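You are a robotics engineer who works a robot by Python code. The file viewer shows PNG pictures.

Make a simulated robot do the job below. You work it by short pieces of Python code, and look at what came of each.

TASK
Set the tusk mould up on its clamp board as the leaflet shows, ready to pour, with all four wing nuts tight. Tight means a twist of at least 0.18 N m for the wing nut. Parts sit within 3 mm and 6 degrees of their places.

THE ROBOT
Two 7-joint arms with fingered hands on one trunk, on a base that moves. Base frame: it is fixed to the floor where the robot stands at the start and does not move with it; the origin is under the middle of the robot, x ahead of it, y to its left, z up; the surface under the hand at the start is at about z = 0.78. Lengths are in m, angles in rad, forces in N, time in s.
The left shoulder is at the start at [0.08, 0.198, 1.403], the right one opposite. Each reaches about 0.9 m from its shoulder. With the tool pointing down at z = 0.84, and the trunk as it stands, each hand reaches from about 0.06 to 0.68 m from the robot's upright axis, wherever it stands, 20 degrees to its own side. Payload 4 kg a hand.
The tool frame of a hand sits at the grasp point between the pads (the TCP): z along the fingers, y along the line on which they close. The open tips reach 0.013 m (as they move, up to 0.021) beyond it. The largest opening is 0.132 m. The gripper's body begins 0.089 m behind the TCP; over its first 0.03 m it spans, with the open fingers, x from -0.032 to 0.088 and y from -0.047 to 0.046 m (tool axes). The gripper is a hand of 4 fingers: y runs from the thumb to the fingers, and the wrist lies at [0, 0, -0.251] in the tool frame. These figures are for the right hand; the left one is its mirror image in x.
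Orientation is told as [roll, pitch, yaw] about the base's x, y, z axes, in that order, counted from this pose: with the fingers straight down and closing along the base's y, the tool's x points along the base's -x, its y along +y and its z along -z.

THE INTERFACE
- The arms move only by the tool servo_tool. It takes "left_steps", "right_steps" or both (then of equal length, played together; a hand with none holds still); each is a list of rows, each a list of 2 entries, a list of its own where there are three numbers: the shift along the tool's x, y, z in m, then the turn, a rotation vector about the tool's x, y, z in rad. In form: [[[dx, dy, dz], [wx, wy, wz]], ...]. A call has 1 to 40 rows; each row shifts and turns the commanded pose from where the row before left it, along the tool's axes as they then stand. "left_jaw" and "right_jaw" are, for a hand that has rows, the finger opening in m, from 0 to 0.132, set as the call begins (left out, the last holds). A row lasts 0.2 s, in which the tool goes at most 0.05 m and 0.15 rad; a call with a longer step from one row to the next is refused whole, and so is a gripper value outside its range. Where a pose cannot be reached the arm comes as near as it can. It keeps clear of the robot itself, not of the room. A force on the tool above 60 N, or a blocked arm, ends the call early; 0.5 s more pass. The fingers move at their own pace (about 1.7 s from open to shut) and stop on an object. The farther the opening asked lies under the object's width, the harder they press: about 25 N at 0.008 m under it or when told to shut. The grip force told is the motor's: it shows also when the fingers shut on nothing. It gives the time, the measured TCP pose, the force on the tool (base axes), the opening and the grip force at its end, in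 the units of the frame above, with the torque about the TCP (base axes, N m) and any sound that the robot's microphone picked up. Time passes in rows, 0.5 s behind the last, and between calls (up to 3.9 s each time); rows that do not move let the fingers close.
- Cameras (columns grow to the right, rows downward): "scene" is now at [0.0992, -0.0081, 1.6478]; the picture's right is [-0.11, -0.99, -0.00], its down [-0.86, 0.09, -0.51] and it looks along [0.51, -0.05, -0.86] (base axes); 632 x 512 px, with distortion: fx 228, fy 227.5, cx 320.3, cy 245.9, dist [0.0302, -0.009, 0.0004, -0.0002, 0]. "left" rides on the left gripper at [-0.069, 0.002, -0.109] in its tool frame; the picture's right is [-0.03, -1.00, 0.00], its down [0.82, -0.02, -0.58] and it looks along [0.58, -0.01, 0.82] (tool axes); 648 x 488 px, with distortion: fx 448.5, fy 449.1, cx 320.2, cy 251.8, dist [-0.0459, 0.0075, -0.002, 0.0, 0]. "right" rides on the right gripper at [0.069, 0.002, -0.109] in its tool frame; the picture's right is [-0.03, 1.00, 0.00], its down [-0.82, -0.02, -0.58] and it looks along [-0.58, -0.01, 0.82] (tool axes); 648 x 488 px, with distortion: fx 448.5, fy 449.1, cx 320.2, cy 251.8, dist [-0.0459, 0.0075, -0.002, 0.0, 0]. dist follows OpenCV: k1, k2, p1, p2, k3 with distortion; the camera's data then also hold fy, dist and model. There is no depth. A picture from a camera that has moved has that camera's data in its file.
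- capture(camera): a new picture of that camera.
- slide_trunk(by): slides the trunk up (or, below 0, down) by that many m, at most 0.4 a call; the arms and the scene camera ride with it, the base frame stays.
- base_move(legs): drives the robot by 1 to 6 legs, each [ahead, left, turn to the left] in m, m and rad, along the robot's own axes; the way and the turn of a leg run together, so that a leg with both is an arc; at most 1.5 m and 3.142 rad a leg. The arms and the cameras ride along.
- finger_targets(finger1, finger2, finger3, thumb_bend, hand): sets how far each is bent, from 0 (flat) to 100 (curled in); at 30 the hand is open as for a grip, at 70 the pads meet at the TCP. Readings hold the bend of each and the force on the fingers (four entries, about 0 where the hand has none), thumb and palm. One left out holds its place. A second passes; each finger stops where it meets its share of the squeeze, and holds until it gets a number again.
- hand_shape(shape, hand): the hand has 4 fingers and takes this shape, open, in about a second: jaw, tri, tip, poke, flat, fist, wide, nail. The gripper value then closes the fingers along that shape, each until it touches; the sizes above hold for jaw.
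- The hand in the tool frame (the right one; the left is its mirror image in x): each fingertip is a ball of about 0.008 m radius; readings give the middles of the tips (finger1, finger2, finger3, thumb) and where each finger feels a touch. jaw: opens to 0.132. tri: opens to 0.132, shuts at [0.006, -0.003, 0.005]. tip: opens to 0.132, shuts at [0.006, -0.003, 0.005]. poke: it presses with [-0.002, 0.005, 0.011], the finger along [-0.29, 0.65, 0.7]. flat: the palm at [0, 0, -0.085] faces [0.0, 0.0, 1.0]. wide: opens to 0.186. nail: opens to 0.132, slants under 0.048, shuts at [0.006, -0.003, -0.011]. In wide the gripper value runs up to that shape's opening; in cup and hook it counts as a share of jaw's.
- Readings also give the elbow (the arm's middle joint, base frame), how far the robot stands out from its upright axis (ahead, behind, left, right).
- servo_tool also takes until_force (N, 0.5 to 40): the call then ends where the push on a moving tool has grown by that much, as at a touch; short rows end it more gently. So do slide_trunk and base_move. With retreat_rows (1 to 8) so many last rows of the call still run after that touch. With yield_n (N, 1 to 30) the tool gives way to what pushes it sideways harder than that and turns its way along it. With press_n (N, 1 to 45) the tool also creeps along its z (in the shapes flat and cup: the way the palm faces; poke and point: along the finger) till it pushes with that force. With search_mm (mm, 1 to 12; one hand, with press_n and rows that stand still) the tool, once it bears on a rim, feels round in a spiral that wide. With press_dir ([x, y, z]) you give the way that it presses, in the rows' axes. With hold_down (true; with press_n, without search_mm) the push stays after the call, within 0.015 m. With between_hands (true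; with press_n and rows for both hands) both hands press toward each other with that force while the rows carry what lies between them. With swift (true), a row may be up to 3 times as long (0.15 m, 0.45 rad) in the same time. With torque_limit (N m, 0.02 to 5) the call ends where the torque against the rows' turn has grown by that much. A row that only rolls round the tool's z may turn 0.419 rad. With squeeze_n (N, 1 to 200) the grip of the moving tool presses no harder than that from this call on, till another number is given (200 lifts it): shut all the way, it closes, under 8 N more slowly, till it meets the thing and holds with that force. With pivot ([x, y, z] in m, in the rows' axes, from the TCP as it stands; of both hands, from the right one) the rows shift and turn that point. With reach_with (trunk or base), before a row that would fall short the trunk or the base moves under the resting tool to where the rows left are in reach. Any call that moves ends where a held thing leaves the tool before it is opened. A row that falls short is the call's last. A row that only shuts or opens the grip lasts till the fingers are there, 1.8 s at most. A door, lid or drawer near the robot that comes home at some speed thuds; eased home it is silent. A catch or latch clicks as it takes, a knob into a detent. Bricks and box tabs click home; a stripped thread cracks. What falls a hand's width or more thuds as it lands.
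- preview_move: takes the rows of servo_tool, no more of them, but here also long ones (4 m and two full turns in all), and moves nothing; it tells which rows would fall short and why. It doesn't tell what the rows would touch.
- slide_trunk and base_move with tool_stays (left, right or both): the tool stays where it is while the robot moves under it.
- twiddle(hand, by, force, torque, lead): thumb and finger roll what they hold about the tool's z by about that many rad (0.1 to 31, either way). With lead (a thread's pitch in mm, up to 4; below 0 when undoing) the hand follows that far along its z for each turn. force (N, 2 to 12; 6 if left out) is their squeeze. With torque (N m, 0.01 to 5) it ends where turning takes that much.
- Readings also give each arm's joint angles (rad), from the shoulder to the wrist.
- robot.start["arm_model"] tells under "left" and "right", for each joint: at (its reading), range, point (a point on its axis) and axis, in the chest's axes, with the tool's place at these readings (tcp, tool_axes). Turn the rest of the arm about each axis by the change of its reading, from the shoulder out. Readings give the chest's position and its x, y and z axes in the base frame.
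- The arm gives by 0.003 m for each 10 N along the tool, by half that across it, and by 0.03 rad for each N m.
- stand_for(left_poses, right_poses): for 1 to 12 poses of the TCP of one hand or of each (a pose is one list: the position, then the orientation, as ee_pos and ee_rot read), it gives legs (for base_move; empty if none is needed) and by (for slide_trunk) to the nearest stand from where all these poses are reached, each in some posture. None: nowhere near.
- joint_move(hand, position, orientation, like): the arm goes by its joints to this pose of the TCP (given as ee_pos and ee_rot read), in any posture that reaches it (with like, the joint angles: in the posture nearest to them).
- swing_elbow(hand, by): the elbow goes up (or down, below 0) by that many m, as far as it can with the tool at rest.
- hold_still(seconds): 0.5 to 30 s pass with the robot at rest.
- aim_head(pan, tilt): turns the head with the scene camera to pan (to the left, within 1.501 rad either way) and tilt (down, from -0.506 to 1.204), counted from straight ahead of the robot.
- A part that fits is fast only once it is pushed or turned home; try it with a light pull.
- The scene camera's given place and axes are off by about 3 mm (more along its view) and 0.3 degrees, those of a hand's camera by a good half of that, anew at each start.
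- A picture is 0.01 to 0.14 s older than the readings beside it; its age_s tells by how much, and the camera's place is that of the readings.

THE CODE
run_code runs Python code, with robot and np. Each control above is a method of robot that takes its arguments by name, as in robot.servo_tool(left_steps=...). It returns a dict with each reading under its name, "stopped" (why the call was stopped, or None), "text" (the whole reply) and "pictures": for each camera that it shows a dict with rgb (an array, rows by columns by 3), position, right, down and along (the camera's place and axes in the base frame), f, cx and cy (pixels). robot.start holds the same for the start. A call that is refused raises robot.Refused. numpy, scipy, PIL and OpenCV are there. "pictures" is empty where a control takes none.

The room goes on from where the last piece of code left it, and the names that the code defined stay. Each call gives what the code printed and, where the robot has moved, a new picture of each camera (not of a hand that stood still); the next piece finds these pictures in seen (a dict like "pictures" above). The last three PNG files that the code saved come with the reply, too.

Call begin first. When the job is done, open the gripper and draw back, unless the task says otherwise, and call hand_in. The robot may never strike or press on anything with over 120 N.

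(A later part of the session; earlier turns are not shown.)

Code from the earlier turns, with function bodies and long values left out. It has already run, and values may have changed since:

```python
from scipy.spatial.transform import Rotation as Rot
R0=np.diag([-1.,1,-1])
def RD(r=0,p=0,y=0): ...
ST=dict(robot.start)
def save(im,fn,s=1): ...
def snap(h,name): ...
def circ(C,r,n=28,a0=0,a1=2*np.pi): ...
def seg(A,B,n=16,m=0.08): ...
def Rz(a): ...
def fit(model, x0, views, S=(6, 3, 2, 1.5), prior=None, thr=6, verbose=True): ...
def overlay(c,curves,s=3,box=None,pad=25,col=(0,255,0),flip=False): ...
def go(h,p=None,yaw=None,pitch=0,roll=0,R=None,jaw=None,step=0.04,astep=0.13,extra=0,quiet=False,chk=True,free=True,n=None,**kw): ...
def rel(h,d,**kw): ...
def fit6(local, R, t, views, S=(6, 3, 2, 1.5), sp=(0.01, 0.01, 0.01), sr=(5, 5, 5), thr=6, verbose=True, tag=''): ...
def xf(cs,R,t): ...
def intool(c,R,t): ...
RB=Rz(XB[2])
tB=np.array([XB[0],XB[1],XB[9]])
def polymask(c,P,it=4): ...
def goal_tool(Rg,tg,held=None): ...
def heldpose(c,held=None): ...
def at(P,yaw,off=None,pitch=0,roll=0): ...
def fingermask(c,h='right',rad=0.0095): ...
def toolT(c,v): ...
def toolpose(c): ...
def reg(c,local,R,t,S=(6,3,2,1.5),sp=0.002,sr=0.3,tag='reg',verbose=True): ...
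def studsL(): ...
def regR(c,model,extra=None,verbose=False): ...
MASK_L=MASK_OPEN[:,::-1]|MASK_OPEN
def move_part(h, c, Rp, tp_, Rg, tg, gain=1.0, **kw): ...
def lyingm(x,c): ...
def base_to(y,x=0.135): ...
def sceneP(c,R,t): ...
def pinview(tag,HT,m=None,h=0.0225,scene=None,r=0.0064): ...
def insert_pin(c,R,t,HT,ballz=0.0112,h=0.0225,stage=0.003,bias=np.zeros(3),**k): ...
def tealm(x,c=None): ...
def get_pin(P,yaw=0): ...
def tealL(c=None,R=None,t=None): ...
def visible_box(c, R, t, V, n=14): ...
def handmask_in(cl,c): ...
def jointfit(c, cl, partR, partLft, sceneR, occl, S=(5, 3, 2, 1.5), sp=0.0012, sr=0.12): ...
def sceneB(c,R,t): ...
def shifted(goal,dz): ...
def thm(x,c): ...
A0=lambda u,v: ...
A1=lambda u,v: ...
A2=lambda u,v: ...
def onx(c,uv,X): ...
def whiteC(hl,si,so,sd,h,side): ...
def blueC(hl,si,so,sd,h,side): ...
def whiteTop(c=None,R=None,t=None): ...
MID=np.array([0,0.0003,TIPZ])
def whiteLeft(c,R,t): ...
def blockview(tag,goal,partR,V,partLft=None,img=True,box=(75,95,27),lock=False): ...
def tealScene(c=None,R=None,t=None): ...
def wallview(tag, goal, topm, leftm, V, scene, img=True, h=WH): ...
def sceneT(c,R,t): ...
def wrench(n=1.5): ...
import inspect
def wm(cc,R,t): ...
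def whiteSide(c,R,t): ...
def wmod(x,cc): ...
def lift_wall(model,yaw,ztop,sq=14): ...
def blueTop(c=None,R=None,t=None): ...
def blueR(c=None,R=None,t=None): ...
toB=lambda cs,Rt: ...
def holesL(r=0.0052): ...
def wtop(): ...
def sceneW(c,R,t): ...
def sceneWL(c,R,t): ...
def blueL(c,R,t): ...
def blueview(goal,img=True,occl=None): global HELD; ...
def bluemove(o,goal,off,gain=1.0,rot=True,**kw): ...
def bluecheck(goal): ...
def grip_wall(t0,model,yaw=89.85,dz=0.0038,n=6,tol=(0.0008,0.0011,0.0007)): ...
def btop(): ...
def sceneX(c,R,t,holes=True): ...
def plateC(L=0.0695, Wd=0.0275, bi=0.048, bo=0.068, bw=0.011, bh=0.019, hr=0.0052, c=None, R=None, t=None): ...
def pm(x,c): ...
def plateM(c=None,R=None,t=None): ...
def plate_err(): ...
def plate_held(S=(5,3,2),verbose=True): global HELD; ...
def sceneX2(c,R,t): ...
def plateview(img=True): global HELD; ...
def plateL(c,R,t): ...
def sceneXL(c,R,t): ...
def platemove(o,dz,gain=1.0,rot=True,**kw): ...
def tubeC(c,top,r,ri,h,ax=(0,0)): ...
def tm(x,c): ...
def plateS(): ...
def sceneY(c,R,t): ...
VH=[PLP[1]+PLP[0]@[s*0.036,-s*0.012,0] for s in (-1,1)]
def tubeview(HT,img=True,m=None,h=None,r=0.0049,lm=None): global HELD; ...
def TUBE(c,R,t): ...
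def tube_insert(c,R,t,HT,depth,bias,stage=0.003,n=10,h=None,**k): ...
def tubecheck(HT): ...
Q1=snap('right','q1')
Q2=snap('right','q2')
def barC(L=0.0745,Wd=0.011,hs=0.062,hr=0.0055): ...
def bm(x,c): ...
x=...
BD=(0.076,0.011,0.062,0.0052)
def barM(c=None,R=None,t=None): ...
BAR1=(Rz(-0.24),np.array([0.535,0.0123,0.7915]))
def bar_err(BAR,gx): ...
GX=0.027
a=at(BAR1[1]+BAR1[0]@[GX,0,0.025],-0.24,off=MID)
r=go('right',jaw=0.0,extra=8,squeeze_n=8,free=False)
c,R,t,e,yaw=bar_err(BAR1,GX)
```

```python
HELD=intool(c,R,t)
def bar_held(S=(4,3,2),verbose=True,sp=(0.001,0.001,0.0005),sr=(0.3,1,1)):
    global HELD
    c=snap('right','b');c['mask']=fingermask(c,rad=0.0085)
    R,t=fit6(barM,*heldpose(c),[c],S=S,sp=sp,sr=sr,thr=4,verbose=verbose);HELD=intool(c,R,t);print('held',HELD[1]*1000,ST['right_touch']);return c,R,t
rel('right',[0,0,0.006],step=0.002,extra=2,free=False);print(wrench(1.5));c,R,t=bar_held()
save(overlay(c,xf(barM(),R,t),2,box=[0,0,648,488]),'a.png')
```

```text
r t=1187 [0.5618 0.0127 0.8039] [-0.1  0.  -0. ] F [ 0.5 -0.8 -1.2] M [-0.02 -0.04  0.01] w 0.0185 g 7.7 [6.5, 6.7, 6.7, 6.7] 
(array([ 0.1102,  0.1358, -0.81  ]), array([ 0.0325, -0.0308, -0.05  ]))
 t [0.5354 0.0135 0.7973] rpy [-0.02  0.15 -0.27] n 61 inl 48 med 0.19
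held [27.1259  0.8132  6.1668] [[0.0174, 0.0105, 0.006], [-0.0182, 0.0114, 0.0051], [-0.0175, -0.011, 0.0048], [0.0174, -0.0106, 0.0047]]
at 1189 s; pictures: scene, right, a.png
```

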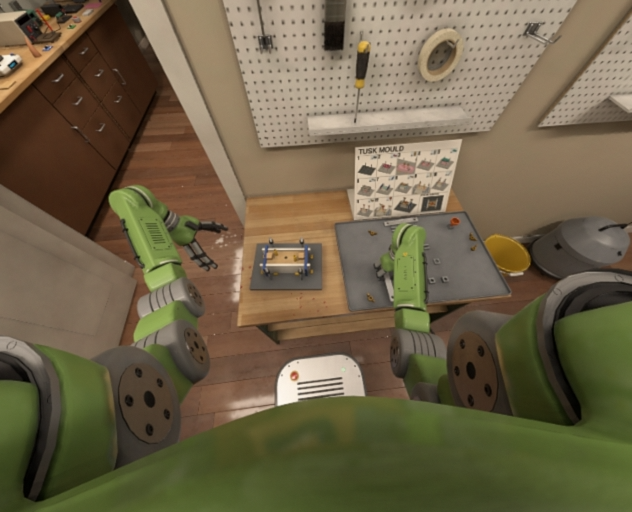

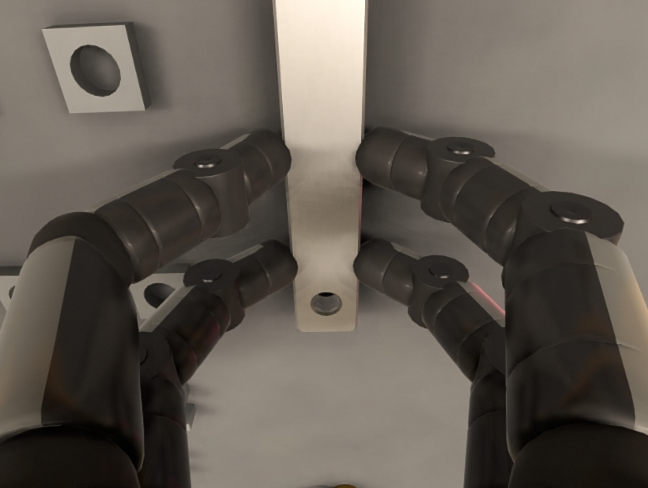

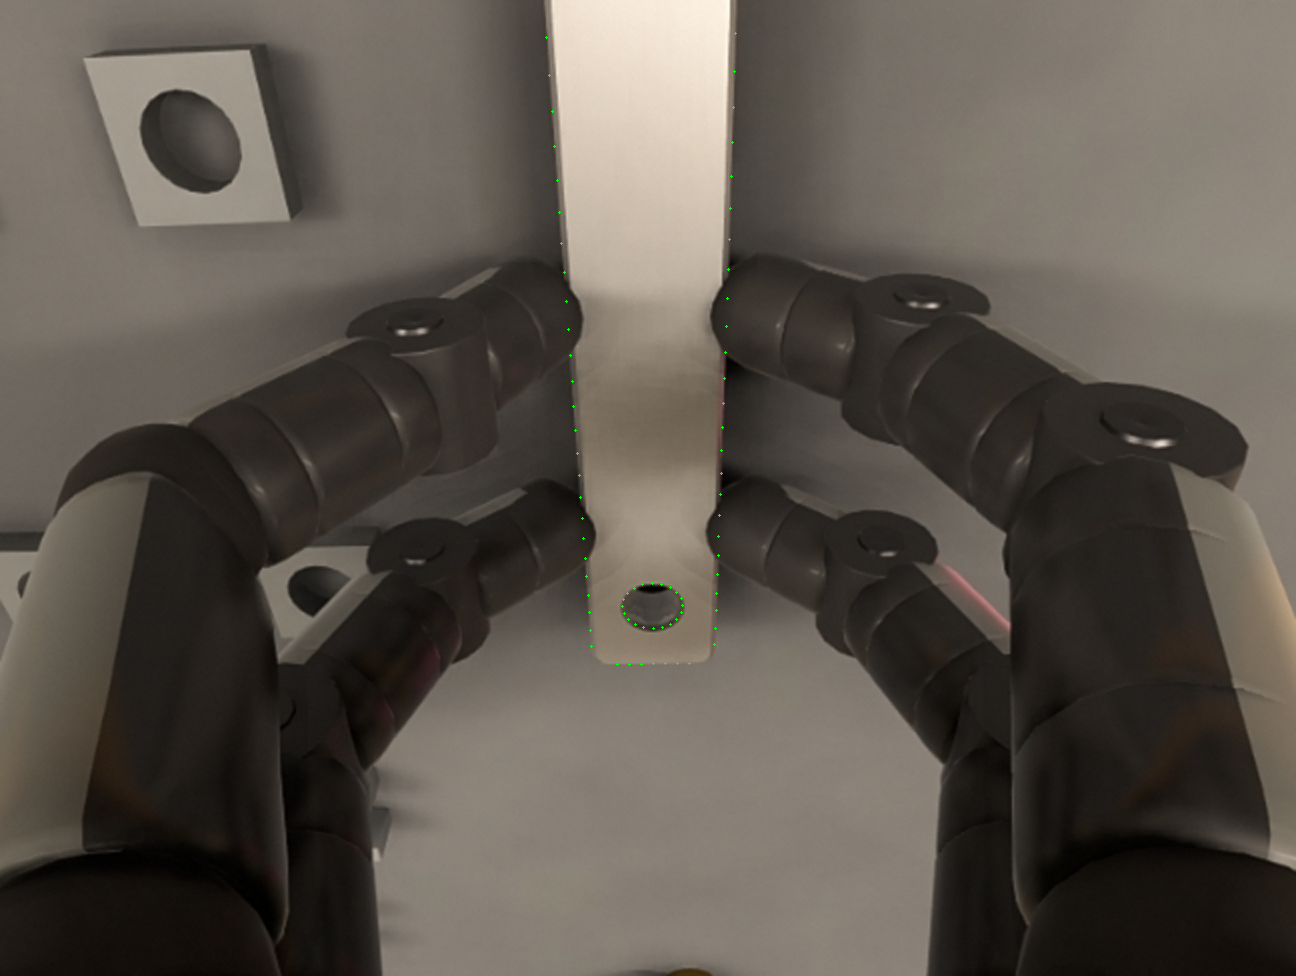

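```python
rel('right',[0,0,0.05],step=0.01,quiet=True);rel('right',[0.03,0,0.10],step=0.02,extra=1);c,R,t=bar_held()
base_to(0.42)
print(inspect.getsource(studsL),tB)
GBR=[(RB.copy(),np.r_[tB[:2],0.881]+RB@[0,s*0.058,0]) for s in (-1,1)]
Rt,tt=goal_tool(GBR[0][0],GBR[0][1]+[0,0,0.065]);go('right',tt,R=Rt,step=0.02,extra=2)
rel('right',[0,0,-0.028],step=0.008,extra=2,until_force=4)
c,R,t=bar_held();cl=snap('left','L')
save(overlay(c,xf(barM(),R,t),2,box=[0,0,648,488]),'a.png');save(cl['rgb'][150:420,200:440][::-1,::-1],'b.png',4)
```

```text
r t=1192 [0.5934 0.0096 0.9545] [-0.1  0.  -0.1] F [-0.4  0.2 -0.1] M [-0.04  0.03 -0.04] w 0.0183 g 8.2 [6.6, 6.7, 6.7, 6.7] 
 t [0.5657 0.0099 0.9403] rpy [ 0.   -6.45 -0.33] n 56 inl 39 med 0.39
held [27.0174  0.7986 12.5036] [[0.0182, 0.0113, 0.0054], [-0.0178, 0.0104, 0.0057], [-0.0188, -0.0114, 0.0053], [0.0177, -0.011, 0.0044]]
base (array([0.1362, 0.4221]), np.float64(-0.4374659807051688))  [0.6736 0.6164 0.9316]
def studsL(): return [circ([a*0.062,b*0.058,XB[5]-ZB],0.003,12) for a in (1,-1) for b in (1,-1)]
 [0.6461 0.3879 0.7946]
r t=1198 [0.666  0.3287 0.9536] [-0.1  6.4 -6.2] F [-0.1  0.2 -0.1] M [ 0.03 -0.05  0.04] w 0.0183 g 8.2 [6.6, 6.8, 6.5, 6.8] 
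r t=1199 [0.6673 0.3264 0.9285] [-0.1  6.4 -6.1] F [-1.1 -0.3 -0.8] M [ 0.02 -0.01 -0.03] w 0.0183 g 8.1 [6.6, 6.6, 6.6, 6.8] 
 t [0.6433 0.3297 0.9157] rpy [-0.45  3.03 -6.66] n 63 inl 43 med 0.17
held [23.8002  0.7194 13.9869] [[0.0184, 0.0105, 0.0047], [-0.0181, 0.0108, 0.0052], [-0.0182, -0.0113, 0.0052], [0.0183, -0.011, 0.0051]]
at 1199 s; pictures: scene, right, a.png, b.png
```

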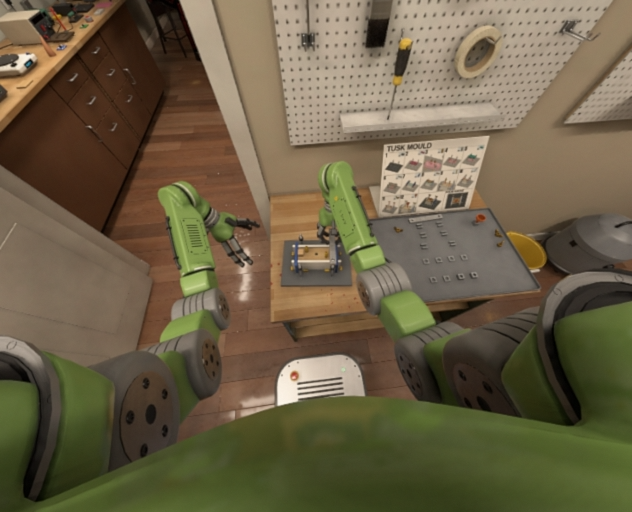

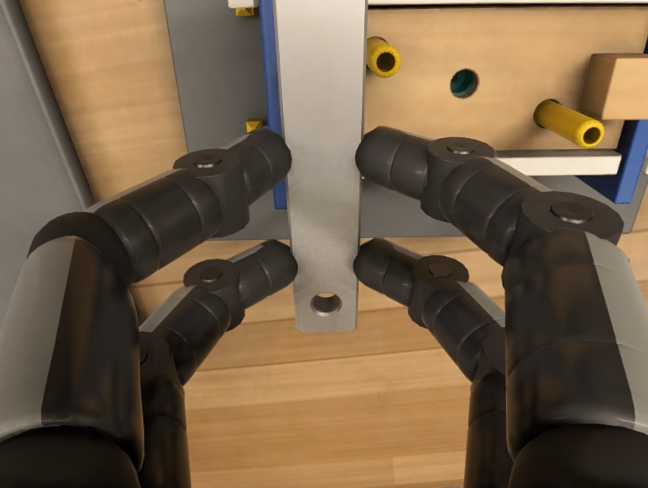

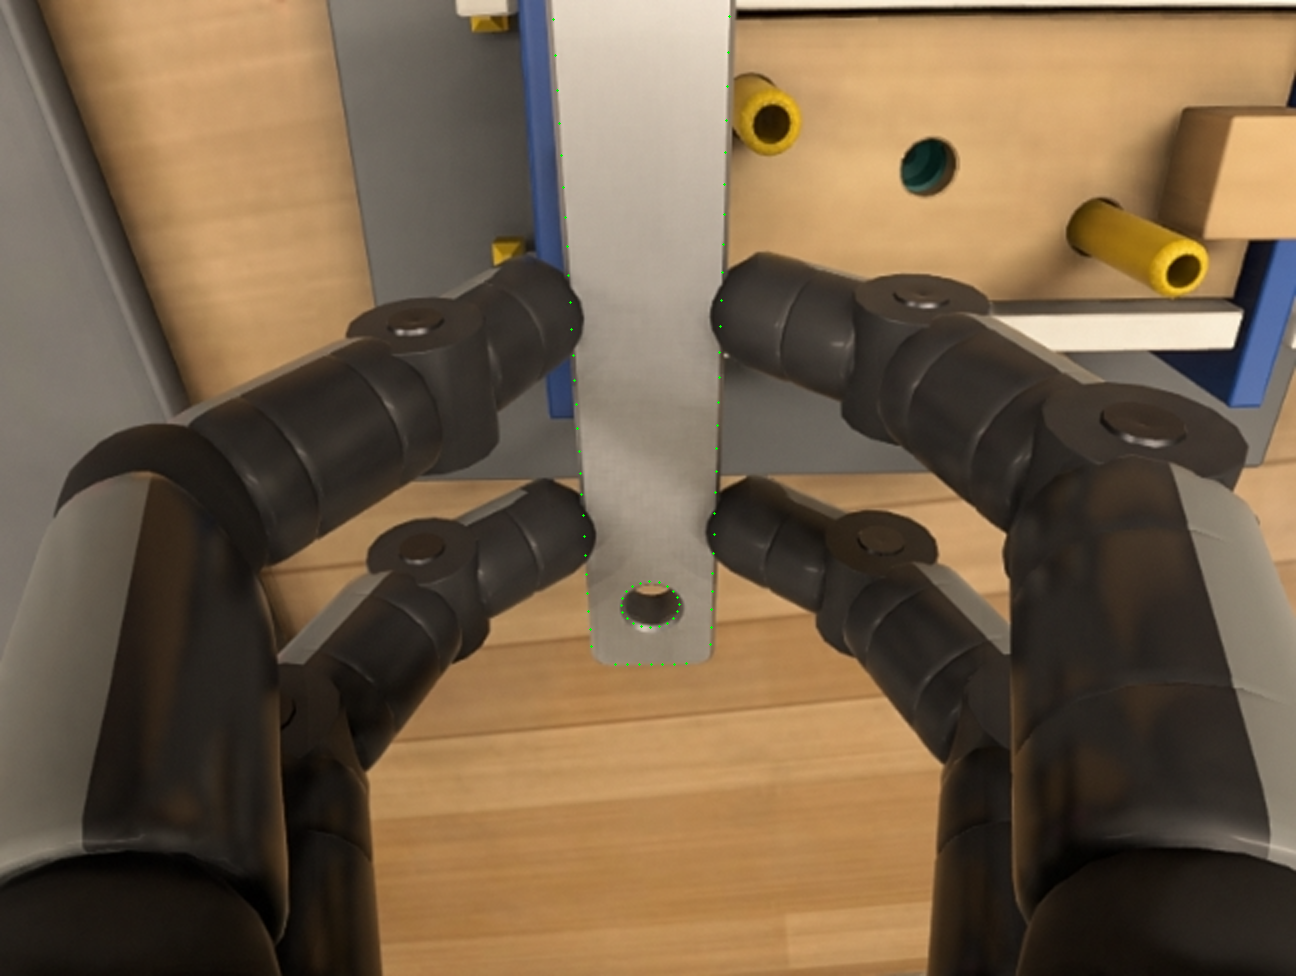

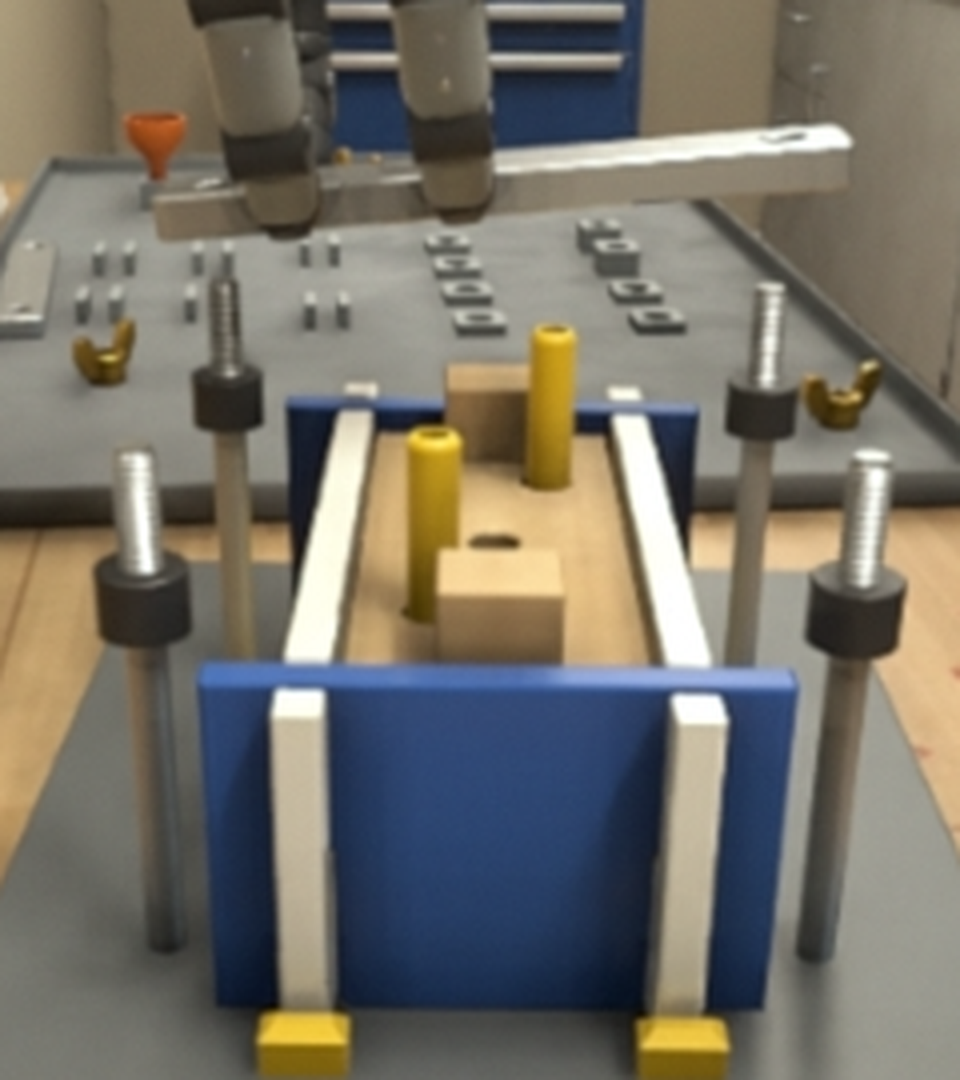

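```python
HELD=(RD(0,0,0).T@Rz(-0.2),np.array([0.0271,0.0008,0.0055]))
Rt,tt=goal_tool(GBR[0][0],GBR[0][1]+[0,0,0.038]);go('right',tt,R=Rt,step=0.005,astep=0.04,extra=2)
BT=0.009
def barL(c,R,t):
    L,Wd=BD[:2];return [seg([-L,Wd,-BT],[L,Wd,-BT],30,0.03),seg([-L,-Wd,0],[L,-Wd,0],30,0.03)]+[seg([s*L,Wd-0.001,-0.001],[s*L,Wd-0.001,-BT+0.001],5,0.1) for s in (1,-1)]
BRV=np.array([[x,y,z] for x in (-0.076,0.076) for y in (-0.011,0.011) for z in (0,-0.009)])
TUV=[np.vstack([circ(h+[0,0,k],0.0055)[0] for k in (0,0.036)]) for h in VH]
def barview(goal,img=True,occ=()):
    global HELD
    c=snap('right','b');c['mask']=fingermask(c,rad=0.0085)
    R,t=fit6(barM,*heldpose(c),[c],S=(3,2),sp=(0.0006,0.0006,0.00001),sr=(0.01,0.01,1),thr=4,verbose=False);hp=intool(c,R,t)
    ex=polymask(c,BRV@R.T+t,3)|polymask(c,TUV[0],2)|polymask(c,TUV[1],2)
    for V in occ: ex|=polymask(c,V,3)
    c=regR(c,sceneY,extra=ex);R,t=heldpose(c,hp)
    cl=snap('left','L1');cl['mask']=MASK_L|polymask(cl,BRV@R.T+t,2)|handmask_in(cl,c)
    for V in occ: cl['mask']|=polymask(cl,V,2)
    reg(cl,sceneXL,RB,tB,S=(8,4,2,1.5),sp=0.003,sr=0.4,verbose=False);cl['mask']=MASK_L|handmask_in(cl,c)
    Rl,tl=fit6(barL,R,t,[cl],S=(4,3,2),sp=(0.001,0.00001,0.001),sr=(0.01,1,0.01),thr=4,verbose=False)
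    f=lambda p:(RB.T@p*1000).round(1);H=lambda R,t:[f(t+R@[s*0.062,0,0]-goal[1]-goal[0]@[s*0.062,0,0]) for s in (-1,1)]
    print('right holes',*H(R,t),'| left',*H(Rl,tl),'hp',(hp[1]*1000).round(1))
    if img:
        st=[circ(goal[1]*[1,1,0]+goal[0]@[s*0.062,0,0]+[0,0,0.896],0.003,10) for s in (1,-1)]
        save(overlay(cl,xf(barL(cl,Rl,tl),Rl,tl)+st,6,pad=22,flip=True),'b.png')
        save(overlay(c,xf(sceneY(c,RB,tB),RB,tB)+xf(barM(),R,t),2,box=[0,0,648,400]),'a.png')
    return c,(R,t),(Rl,tl)
o=barview(GBR[0])
```

```text
r t=1200 [0.6664 0.3266 0.9245] [ 0.3 -0.1 -6.2] F [-0.4 -0.1 -0.8] M [ 0.01 -0.04  0.01] w 0.0183 g 8.5 [6.7, 6.7, 6.6, 6.6] 
right holes [-0.8  2.6 37.6] [-0.8  2.  37.5] | left [ 0.9  2.8 36.3] [ 0.9  2.2 37.6] hp [27.8  0.9  5.5]
at 1200 s; pictures: scene, right, b.png, a.png
```

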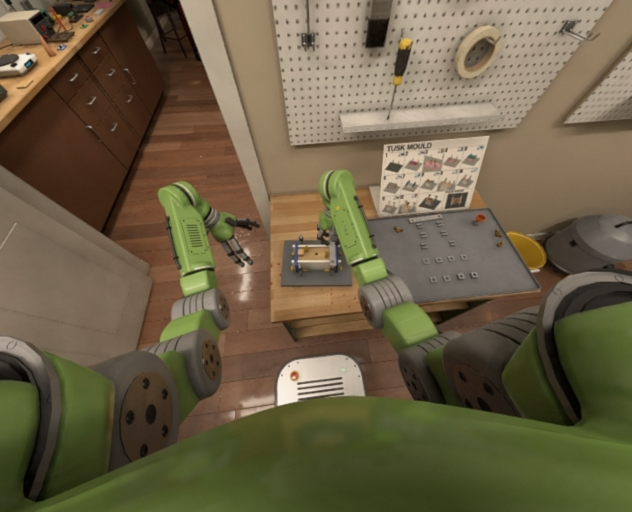

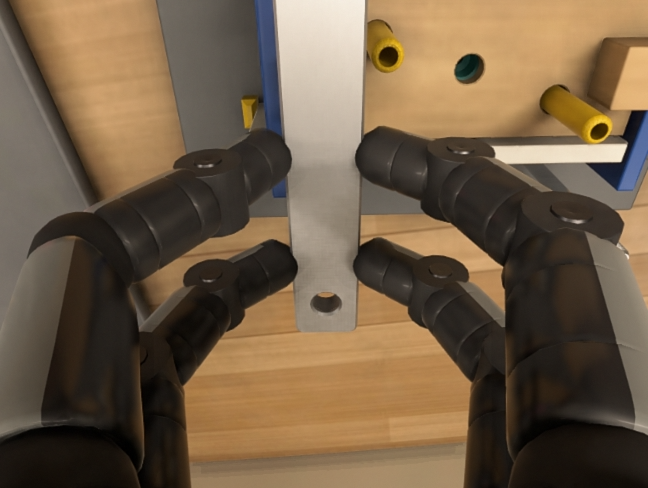

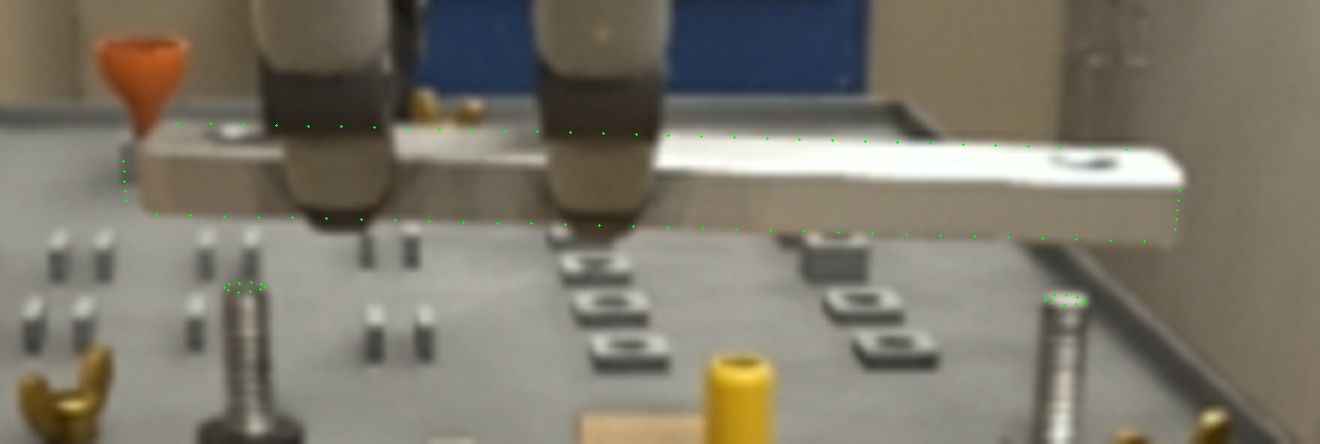

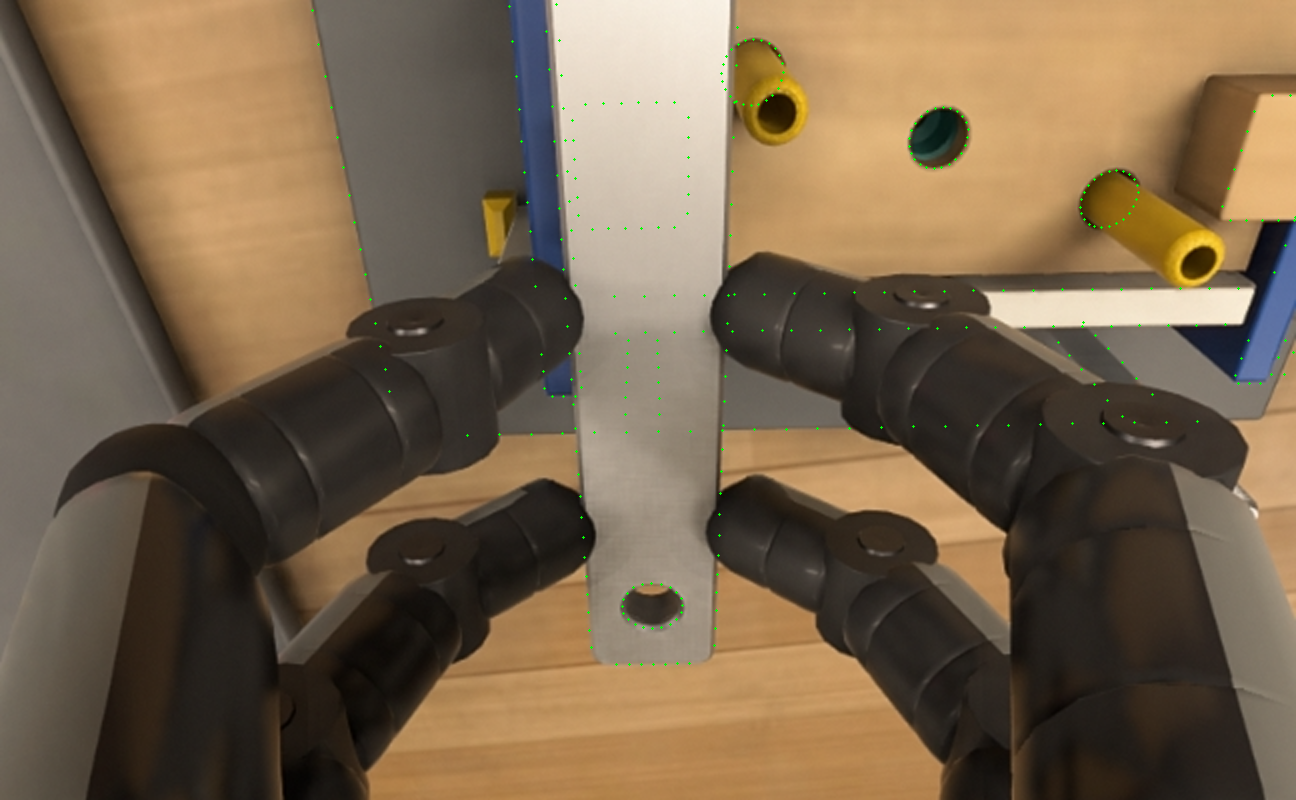

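```python
BD=(0.075,0.0108,0.062,0.0052)
def barmove(o,goal,dz,gain=0.7,rot=True,**kw):
    c,(R,t),(Rl,tl)=o;t=t+RB@((RB.T@(tl-t))*[0.5,0,0.7])
    rv=Rot.from_matrix(goal[0]@R.T).as_rotvec()*[0,0,0.8]
    if rot: rv=rv+RB@((RB.T@Rot.from_matrix(goal[0]@Rl.T).as_rotvec())*[0,0.7,0])
    tg=goal[1]+[0,0,dz];tg[:2]=t[:2]+gain*(tg-t)[:2]
    return move_part('right',c,R,t,Rot.from_rotvec(rv).as_matrix()@R,tg,**kw)
o=barview(GBR[0],False)
barmove(o,GBR[0],0.028,step=0.003,until_force=3);o=barview(GBR[0],False)
for i in range(3):
    barmove(o,GBR[0],0.027,gain=0.6,rot=False,step=0.003,until_force=3,free=False);o=barview(GBR[0])
    e=RB.T@((o[1][1]+o[2][1])/2-GBR[0][1])
    if abs(e[:2]).max()<0.0005: break
```

```text
right holes [ 0.   2.6 37.6] [ 0.   1.8 37.4] | left [-0.2  2.5 36.2] [-0.2  1.7 37.3] hp [27.   0.7  5.5]
right holes [ 1.   1.6 28.6] [ 1.   0.5 28.4] | left [ 0.7  1.5 27.4] [ 0.6  0.5 28.1] hp [26.9  0.7  5.5]
right holes [-0.4  1.2 28.5] [-0.4  1.2 27.2] | left [-0.5  1.2 27.3] [-0.5  1.2 26.8] hp [27.   0.7  5.5]
right holes [-0.4 -0.2 28.7] [-0.4 -0.2 27.4] | left [-0.6 -0.2 27.3] [-0.6 -0.2 26.8] hp [26.9  0.7  5.5]
at 1203 s; pictures: scene, right, b.png, a.png
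```

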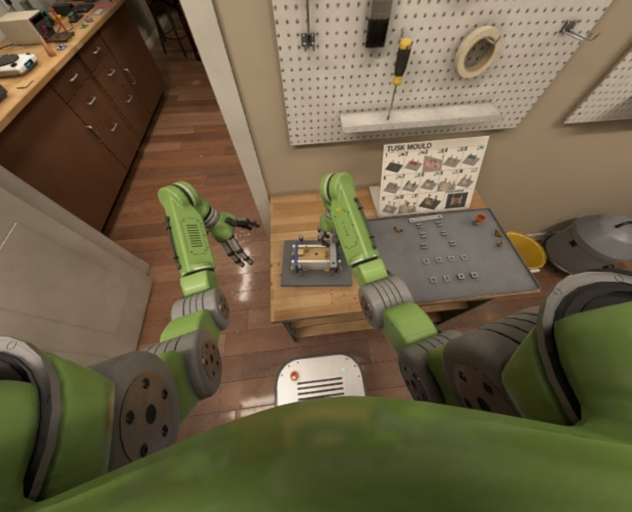

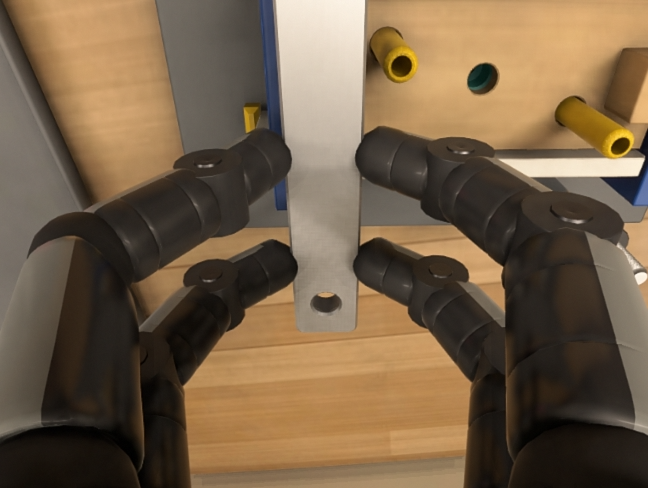

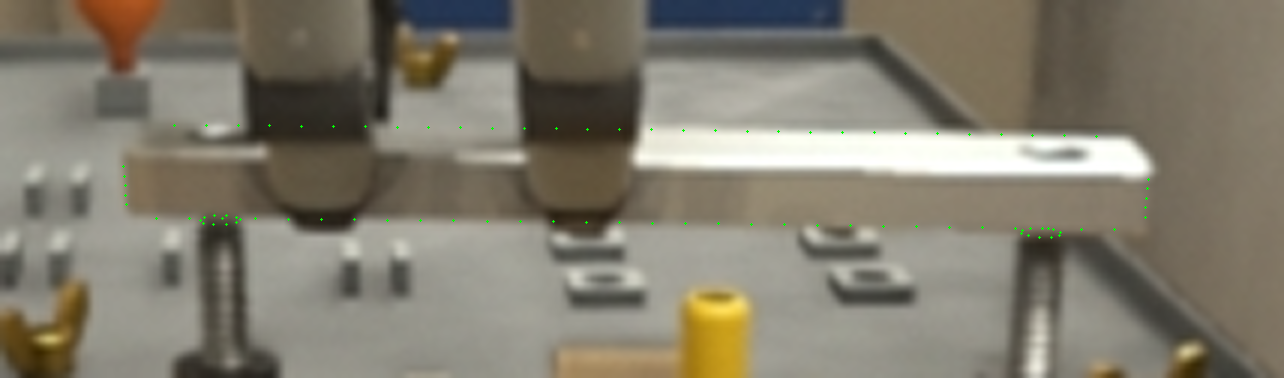

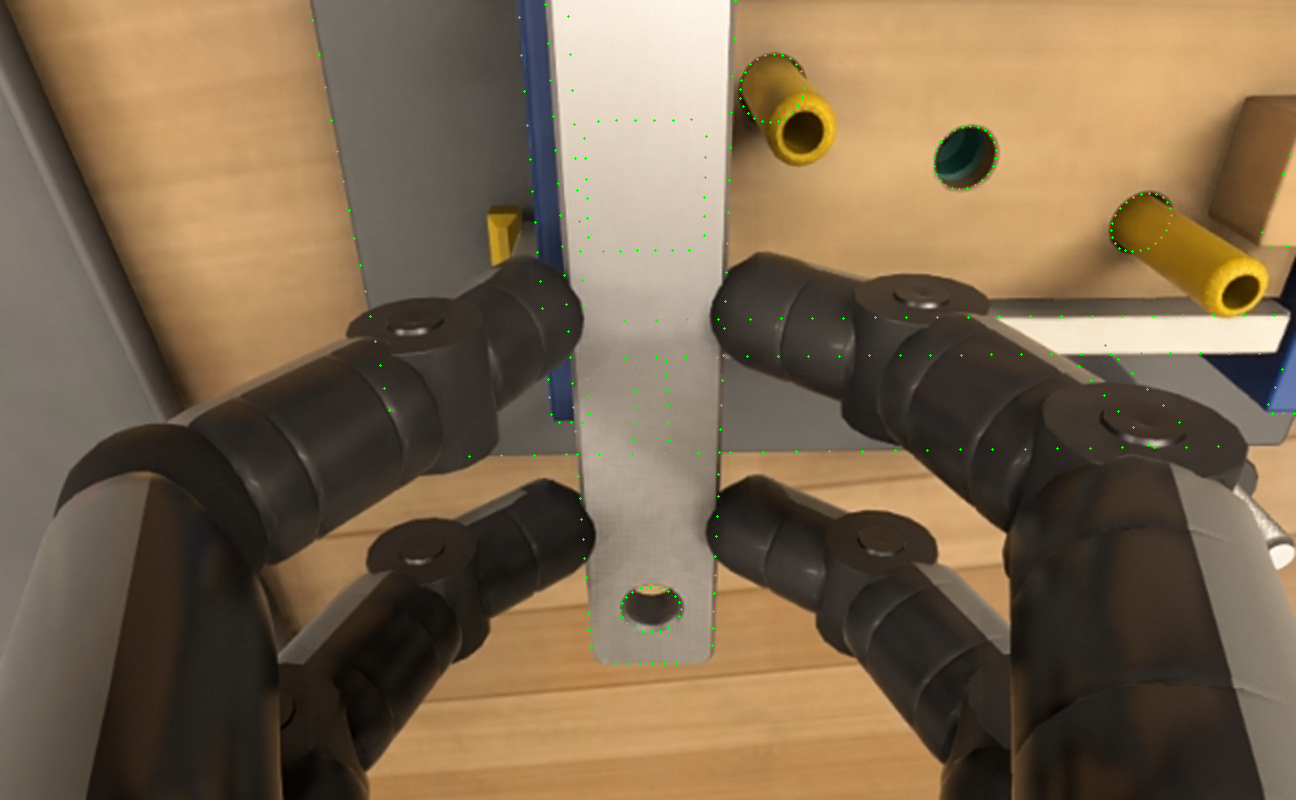

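```python
def bar_down(o,goal,n,dz=0.002,**k):
    for i in range(n):
        e=goal[1]-(o[1][1]+o[2][1])/2;lat=e[:2]*0.5*(np.abs(e[:2])>0.0003)
        r=rel('right',[lat[0],lat[1],-dz],step=0.001,until_force=3,chk=False,extra=1,quiet=True,free=False)
        w=wrench(1.0);o=barview(goal,**k);print('   F',w[0].round(2),'M',w[1].round(3),r['stopped'] or '')
        if r['stopped'] or w[0][2]>0.3: return o,False
    return o,True
o,ok=bar_down(o,GBR[0],4)
```

```text
right holes [ 0.9 -0.3 25.8] [ 0.9 -0.5 24.6] | left [ 1.  -0.3 24.7] [ 1.  -0.5 23.9] hp [27.   0.7  5.5]
   F [-0.1  -0.02 -0.75] M [-0.02   0.025  0.02 ] 
right holes [-0.2 -0.1 24.4] [-0.2 -0.1 22.7] | left [-0.2 -0.1 23.9] [-0.2 -0.1 22.1] hp [27.5  0.8  5.5]
   F [0.21 1.38 0.27] M [ 0.022 -0.003 -0.01 ] 
right holes [-0.9  0.1 22.8] [-0.9 -0.1 21.3] | left [-0.2  0.2 23.6] [-0.2 -0.  20.1] hp [27.9  0.8  5.5]
   F [0.16 1.3  0.26] M [ 0.021  0.061 -0.05 ] 
right holes [ 0.  -0.9 21. ] [ 0.   0.1 19.3] | left [-0.3 -0.9 18.5] [-0.3  0.1 18.5] hp [27.1  0.6  5.5]
   F [-0.2   1.8  -0.72] M [ 0.003  0.022 -0.04 ]
at 1212 s; pictures: scene, right, b.png, a.png
```

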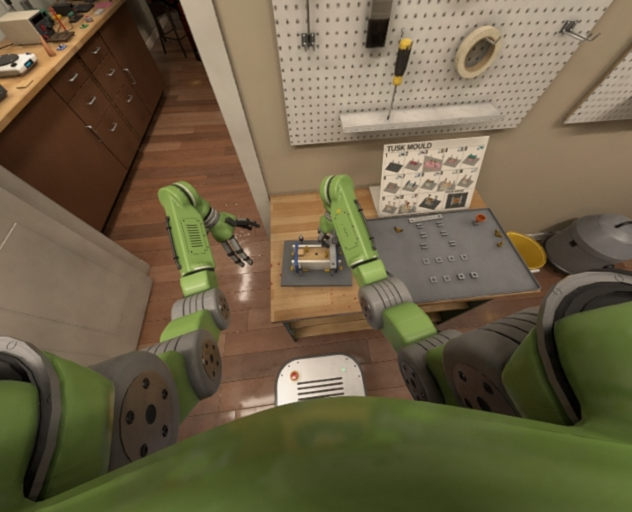

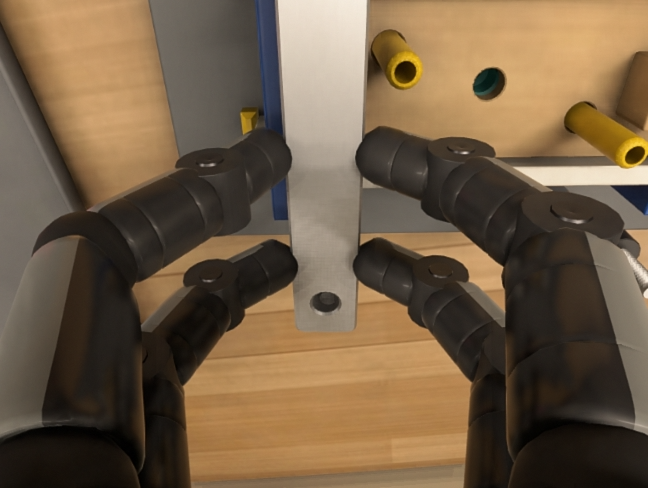

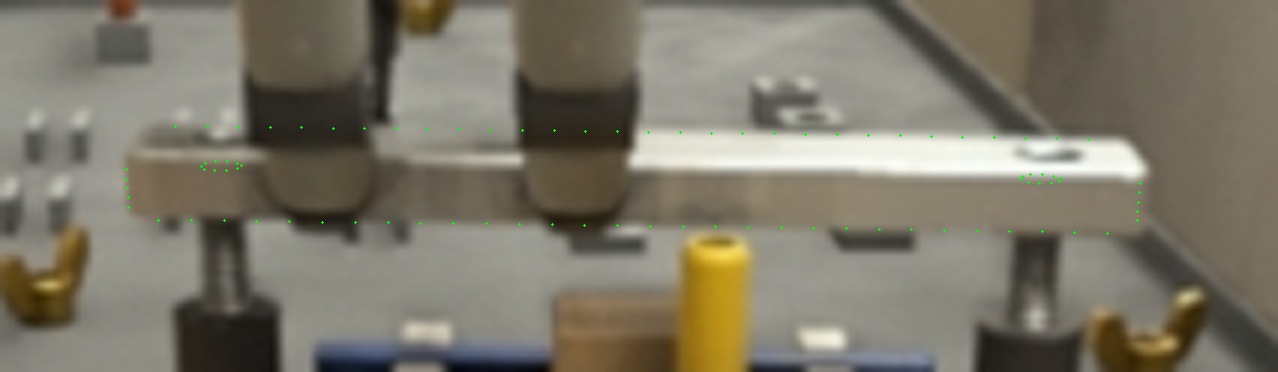

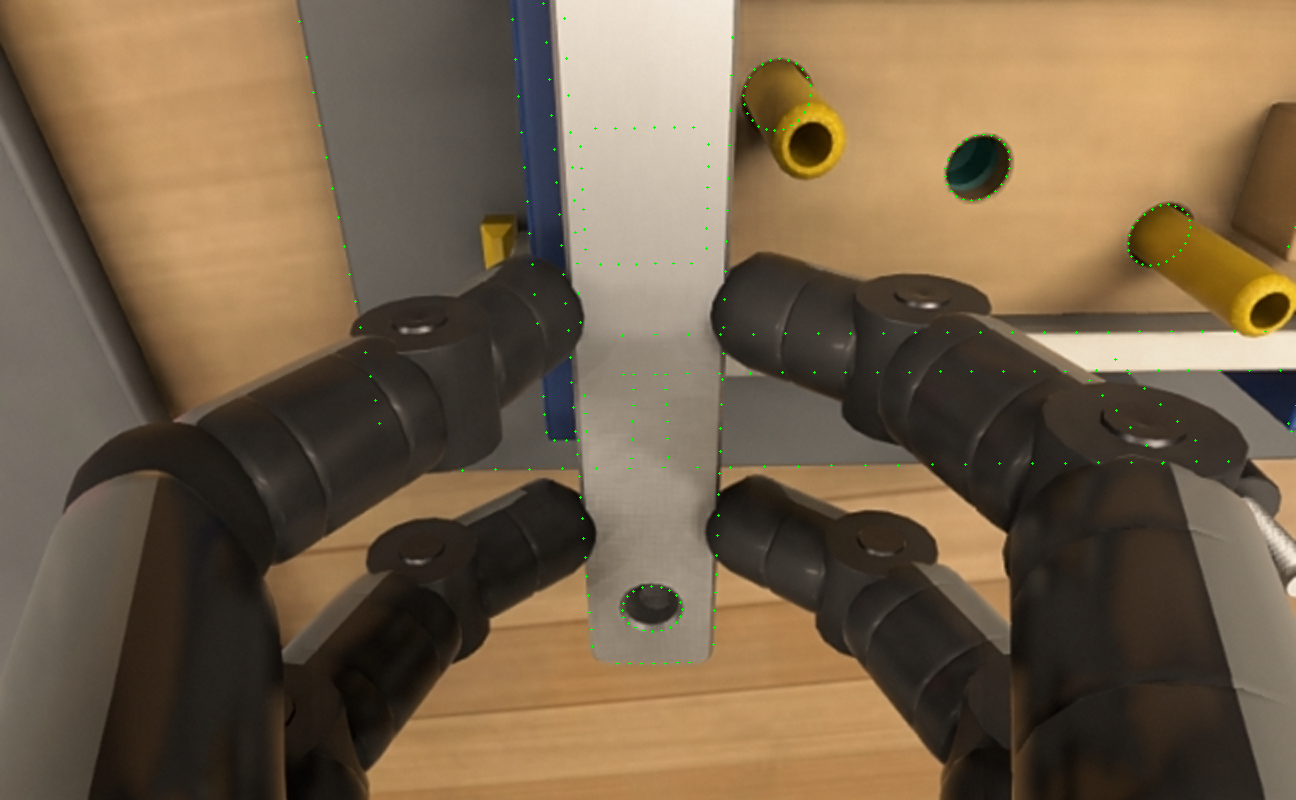

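```python
GBR=[(RB.copy(),np.r_[tB[:2],0.882]+RB@[0,s*0.058+0.0009,0]) for s in (-1,1)]
rel('right',RB@[0,0.001,0],extra=1,quiet=True,free=False)
def bar_slide(goal,n,dz,**k):
    w=wrench(1.0)
    for i in range(n):
        lat=RB@(np.clip(w[0]*[1,1,0],-2,2)*0.0004*(abs(w[0])>0.6))
        r=rel('right',[lat[0],lat[1],-dz],step=0.0012,until_force=3,chk=False,extra=1,quiet=True,free=False)
        w=wrench(1.0);o=barview(goal,**k);print('   F',w[0].round(2),'M',w[1].round(3),r['stopped'] or '')
        if r['stopped'] or w[0][2]>1.0 or (o[2][1]-goal[1])[2]<0.0005: break
    return o
o=bar_slide(GBR[0],7,0.003)
```

```text
right holes [ 0.6 -2.4 16.4] [ 0.6 -1.4 14.3] | left [ 0.1 -2.4 13. ] [ 0.1 -1.4 13.3] hp [26.9  0.7  5.5]
   F [-0.16  1.   -0.65] M [-0.051  0.024 -0.02 ] 
right holes [ 0.4 -0.3 12.3] [ 0.4 -0.5 10.9] | left [ 0.1 -0.3  9.6] [ 0.  -0.5 10.6] hp [26.6  1.   5.5]
   F [ 0.36  0.2  -0.76] M [ 0.001 -0.032 -0.02 ] 
right holes [ 0.8 -0.5 10.3] [ 0.8 -0.1  8.6] | left [ 0.1 -0.6  7.1] [ 0.1 -0.2  8.1] hp [26.6  1.   5.5]
   F [ 0.05  0.04 -1.17] M [-0.047 -0.017  0.   ] 
right holes [ 1.4 -1.6  8. ] [ 1.4 -1.1  6.4] | left [ 1.4 -1.6  4.4] [ 1.4 -1.1  6. ] hp [27.1  0.6  5.5]
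   F [ 0.22  0.26 -0.94] M [ 0.01  -0.028 -0.04 ] 
right holes [ 0.1 -0.4  4.2] [ 0.1 -0.8  3. ] | left [ 0.1 -0.4  2.2] [ 0.1 -0.8  2.5] hp [26.9  1.   5.5]
   F [ 0.19 -0.19 -0.63] M [ 0.003 -0.009 -0.02 ] 
right holes [ 1.3 -2.1  3.9] [ 1.3 -1.   2.7] | left [ 1.3 -2.1  1.6] [ 1.3 -1.   1.4] hp [27.   0.6  5.5]
   F [0.22 0.28 0.06] M [-0.019 -0.007 -0.07 ] stopped in row 3 (right hand): the force on the tool changed by as much as was asked; the commanded pose now lies on the row's line, as far along as the tool got
at 1226 s; pictures: scene, right, b.png, a.png
```

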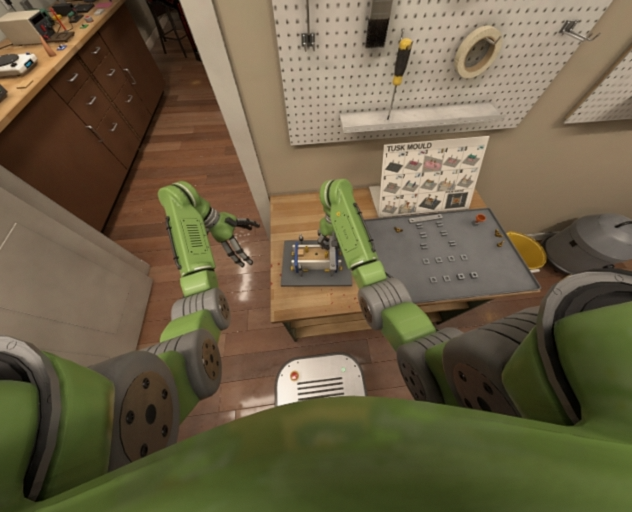

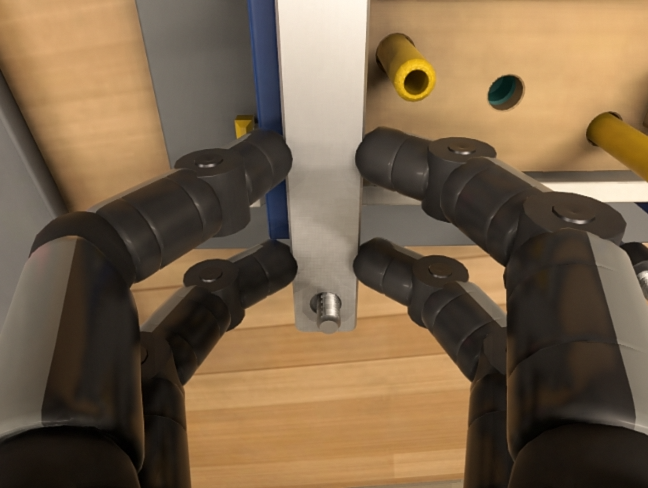

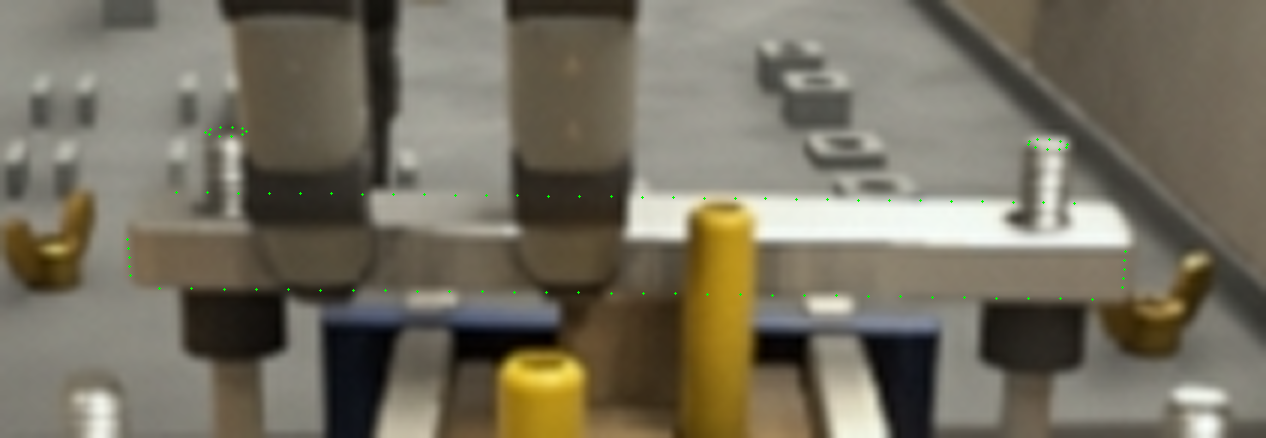

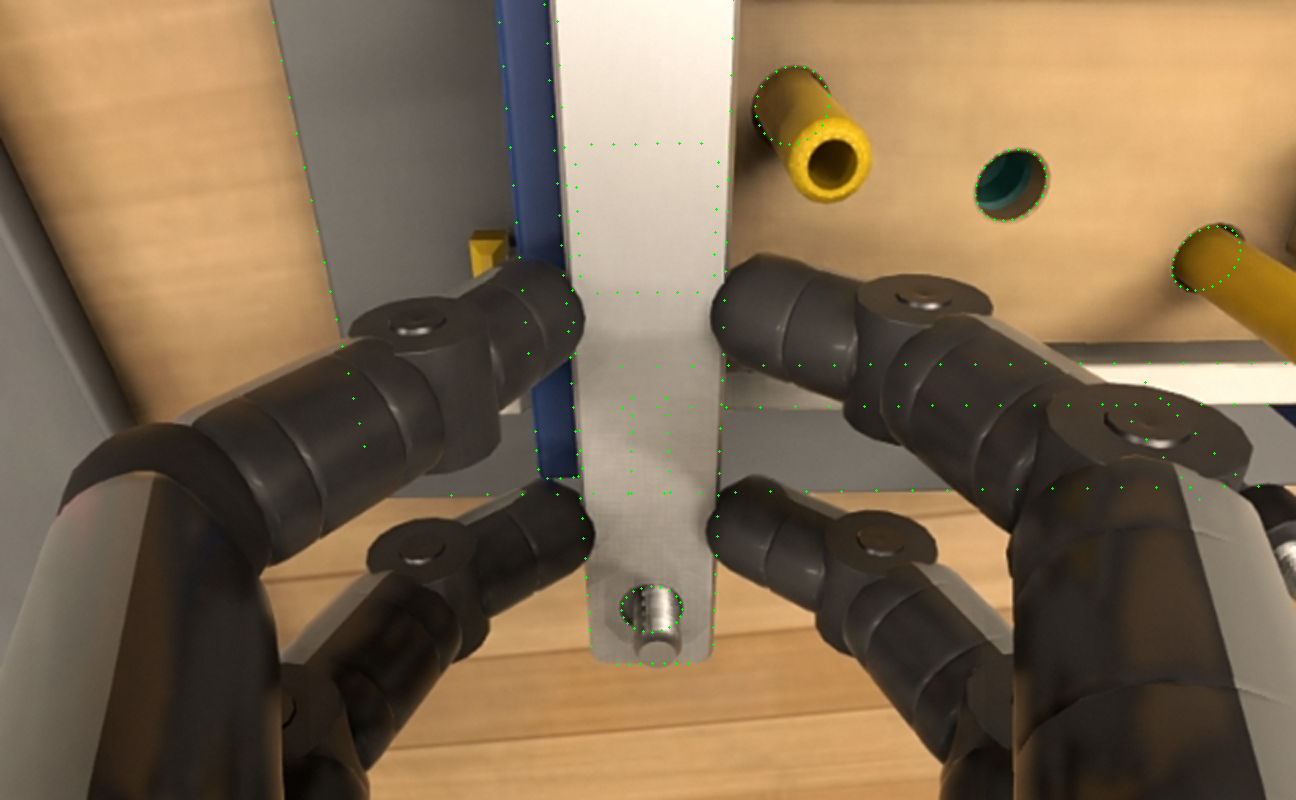

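```python
go('right',jaw=0.03,extra=4,free=False);rel('right',[0,0,0.03],step=0.008,extra=1,until_force=4)
cl=snap('left','L');save(cl['rgb'][200:400,200:440][::-1,::-1],'b.png',4)
rel('right',[0,0,0.06],step=0.02,quiet=True)
go('right',[0.64,0.28,0.98],30,quiet=True)
base_to(0.19,x=0.16)
go('right',[0.76,-0.13,0.93],90,jaw=0.06,extra=3);Q3=snap('right','q3');Q3['mask']=fingermask(Q3)
go('right',[0.74,-0.13,0.88],0,jaw=0.13,extra=3);Q4=snap('right','q4');Q4['mask']=fingermask(Q4)
save(Q3['rgb'],'a.png',2);save(Q4['rgb'],'c.png',2)
```

```text
r t=1228 [0.6676 0.3275 0.8892] [ 0.2  0.6 -5.7] F [-0.1 -0.4 -0.5] M [0.01 0.02 0.03] w 0.0298 g 0.1 [0.1, 0.0, 0.0, 0.1] 
r t=1229 [0.6681 0.325  0.9207] [ 0.2  0.6 -5.7] F [-0.2 -0.6 -0.1] M [-0.01 -0.02  0.01] w 0.0298 g 0.1 [0.1, 0.0, 0.0, 0.0] 
base (array([0.1607, 0.1917]), np.float64(0.020900255399490225))  [0.6743 0.6177 0.93  ]
r t=1240 [ 0.7612 -0.1287  0.9308] [-0.1 -0.1 89.9] F [-0.1 -0.8  0.6] M [-0.02  0.01  0.01] w 0.0591 g 0.0 [0.0, 0.0, 0.0, 0.0] 
r t=1243 [ 0.7379 -0.1307  0.8784] [-0.   0.2  0. ] F [-1.6 -0.4  0. ] M [ 0.   -0.01  0.01] w 0.1306 g 0.1 [0.0, 0.0, 0.0, 0.0]
at 1243 s; pictures: scene, right, b.png, a.png, c.png
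```

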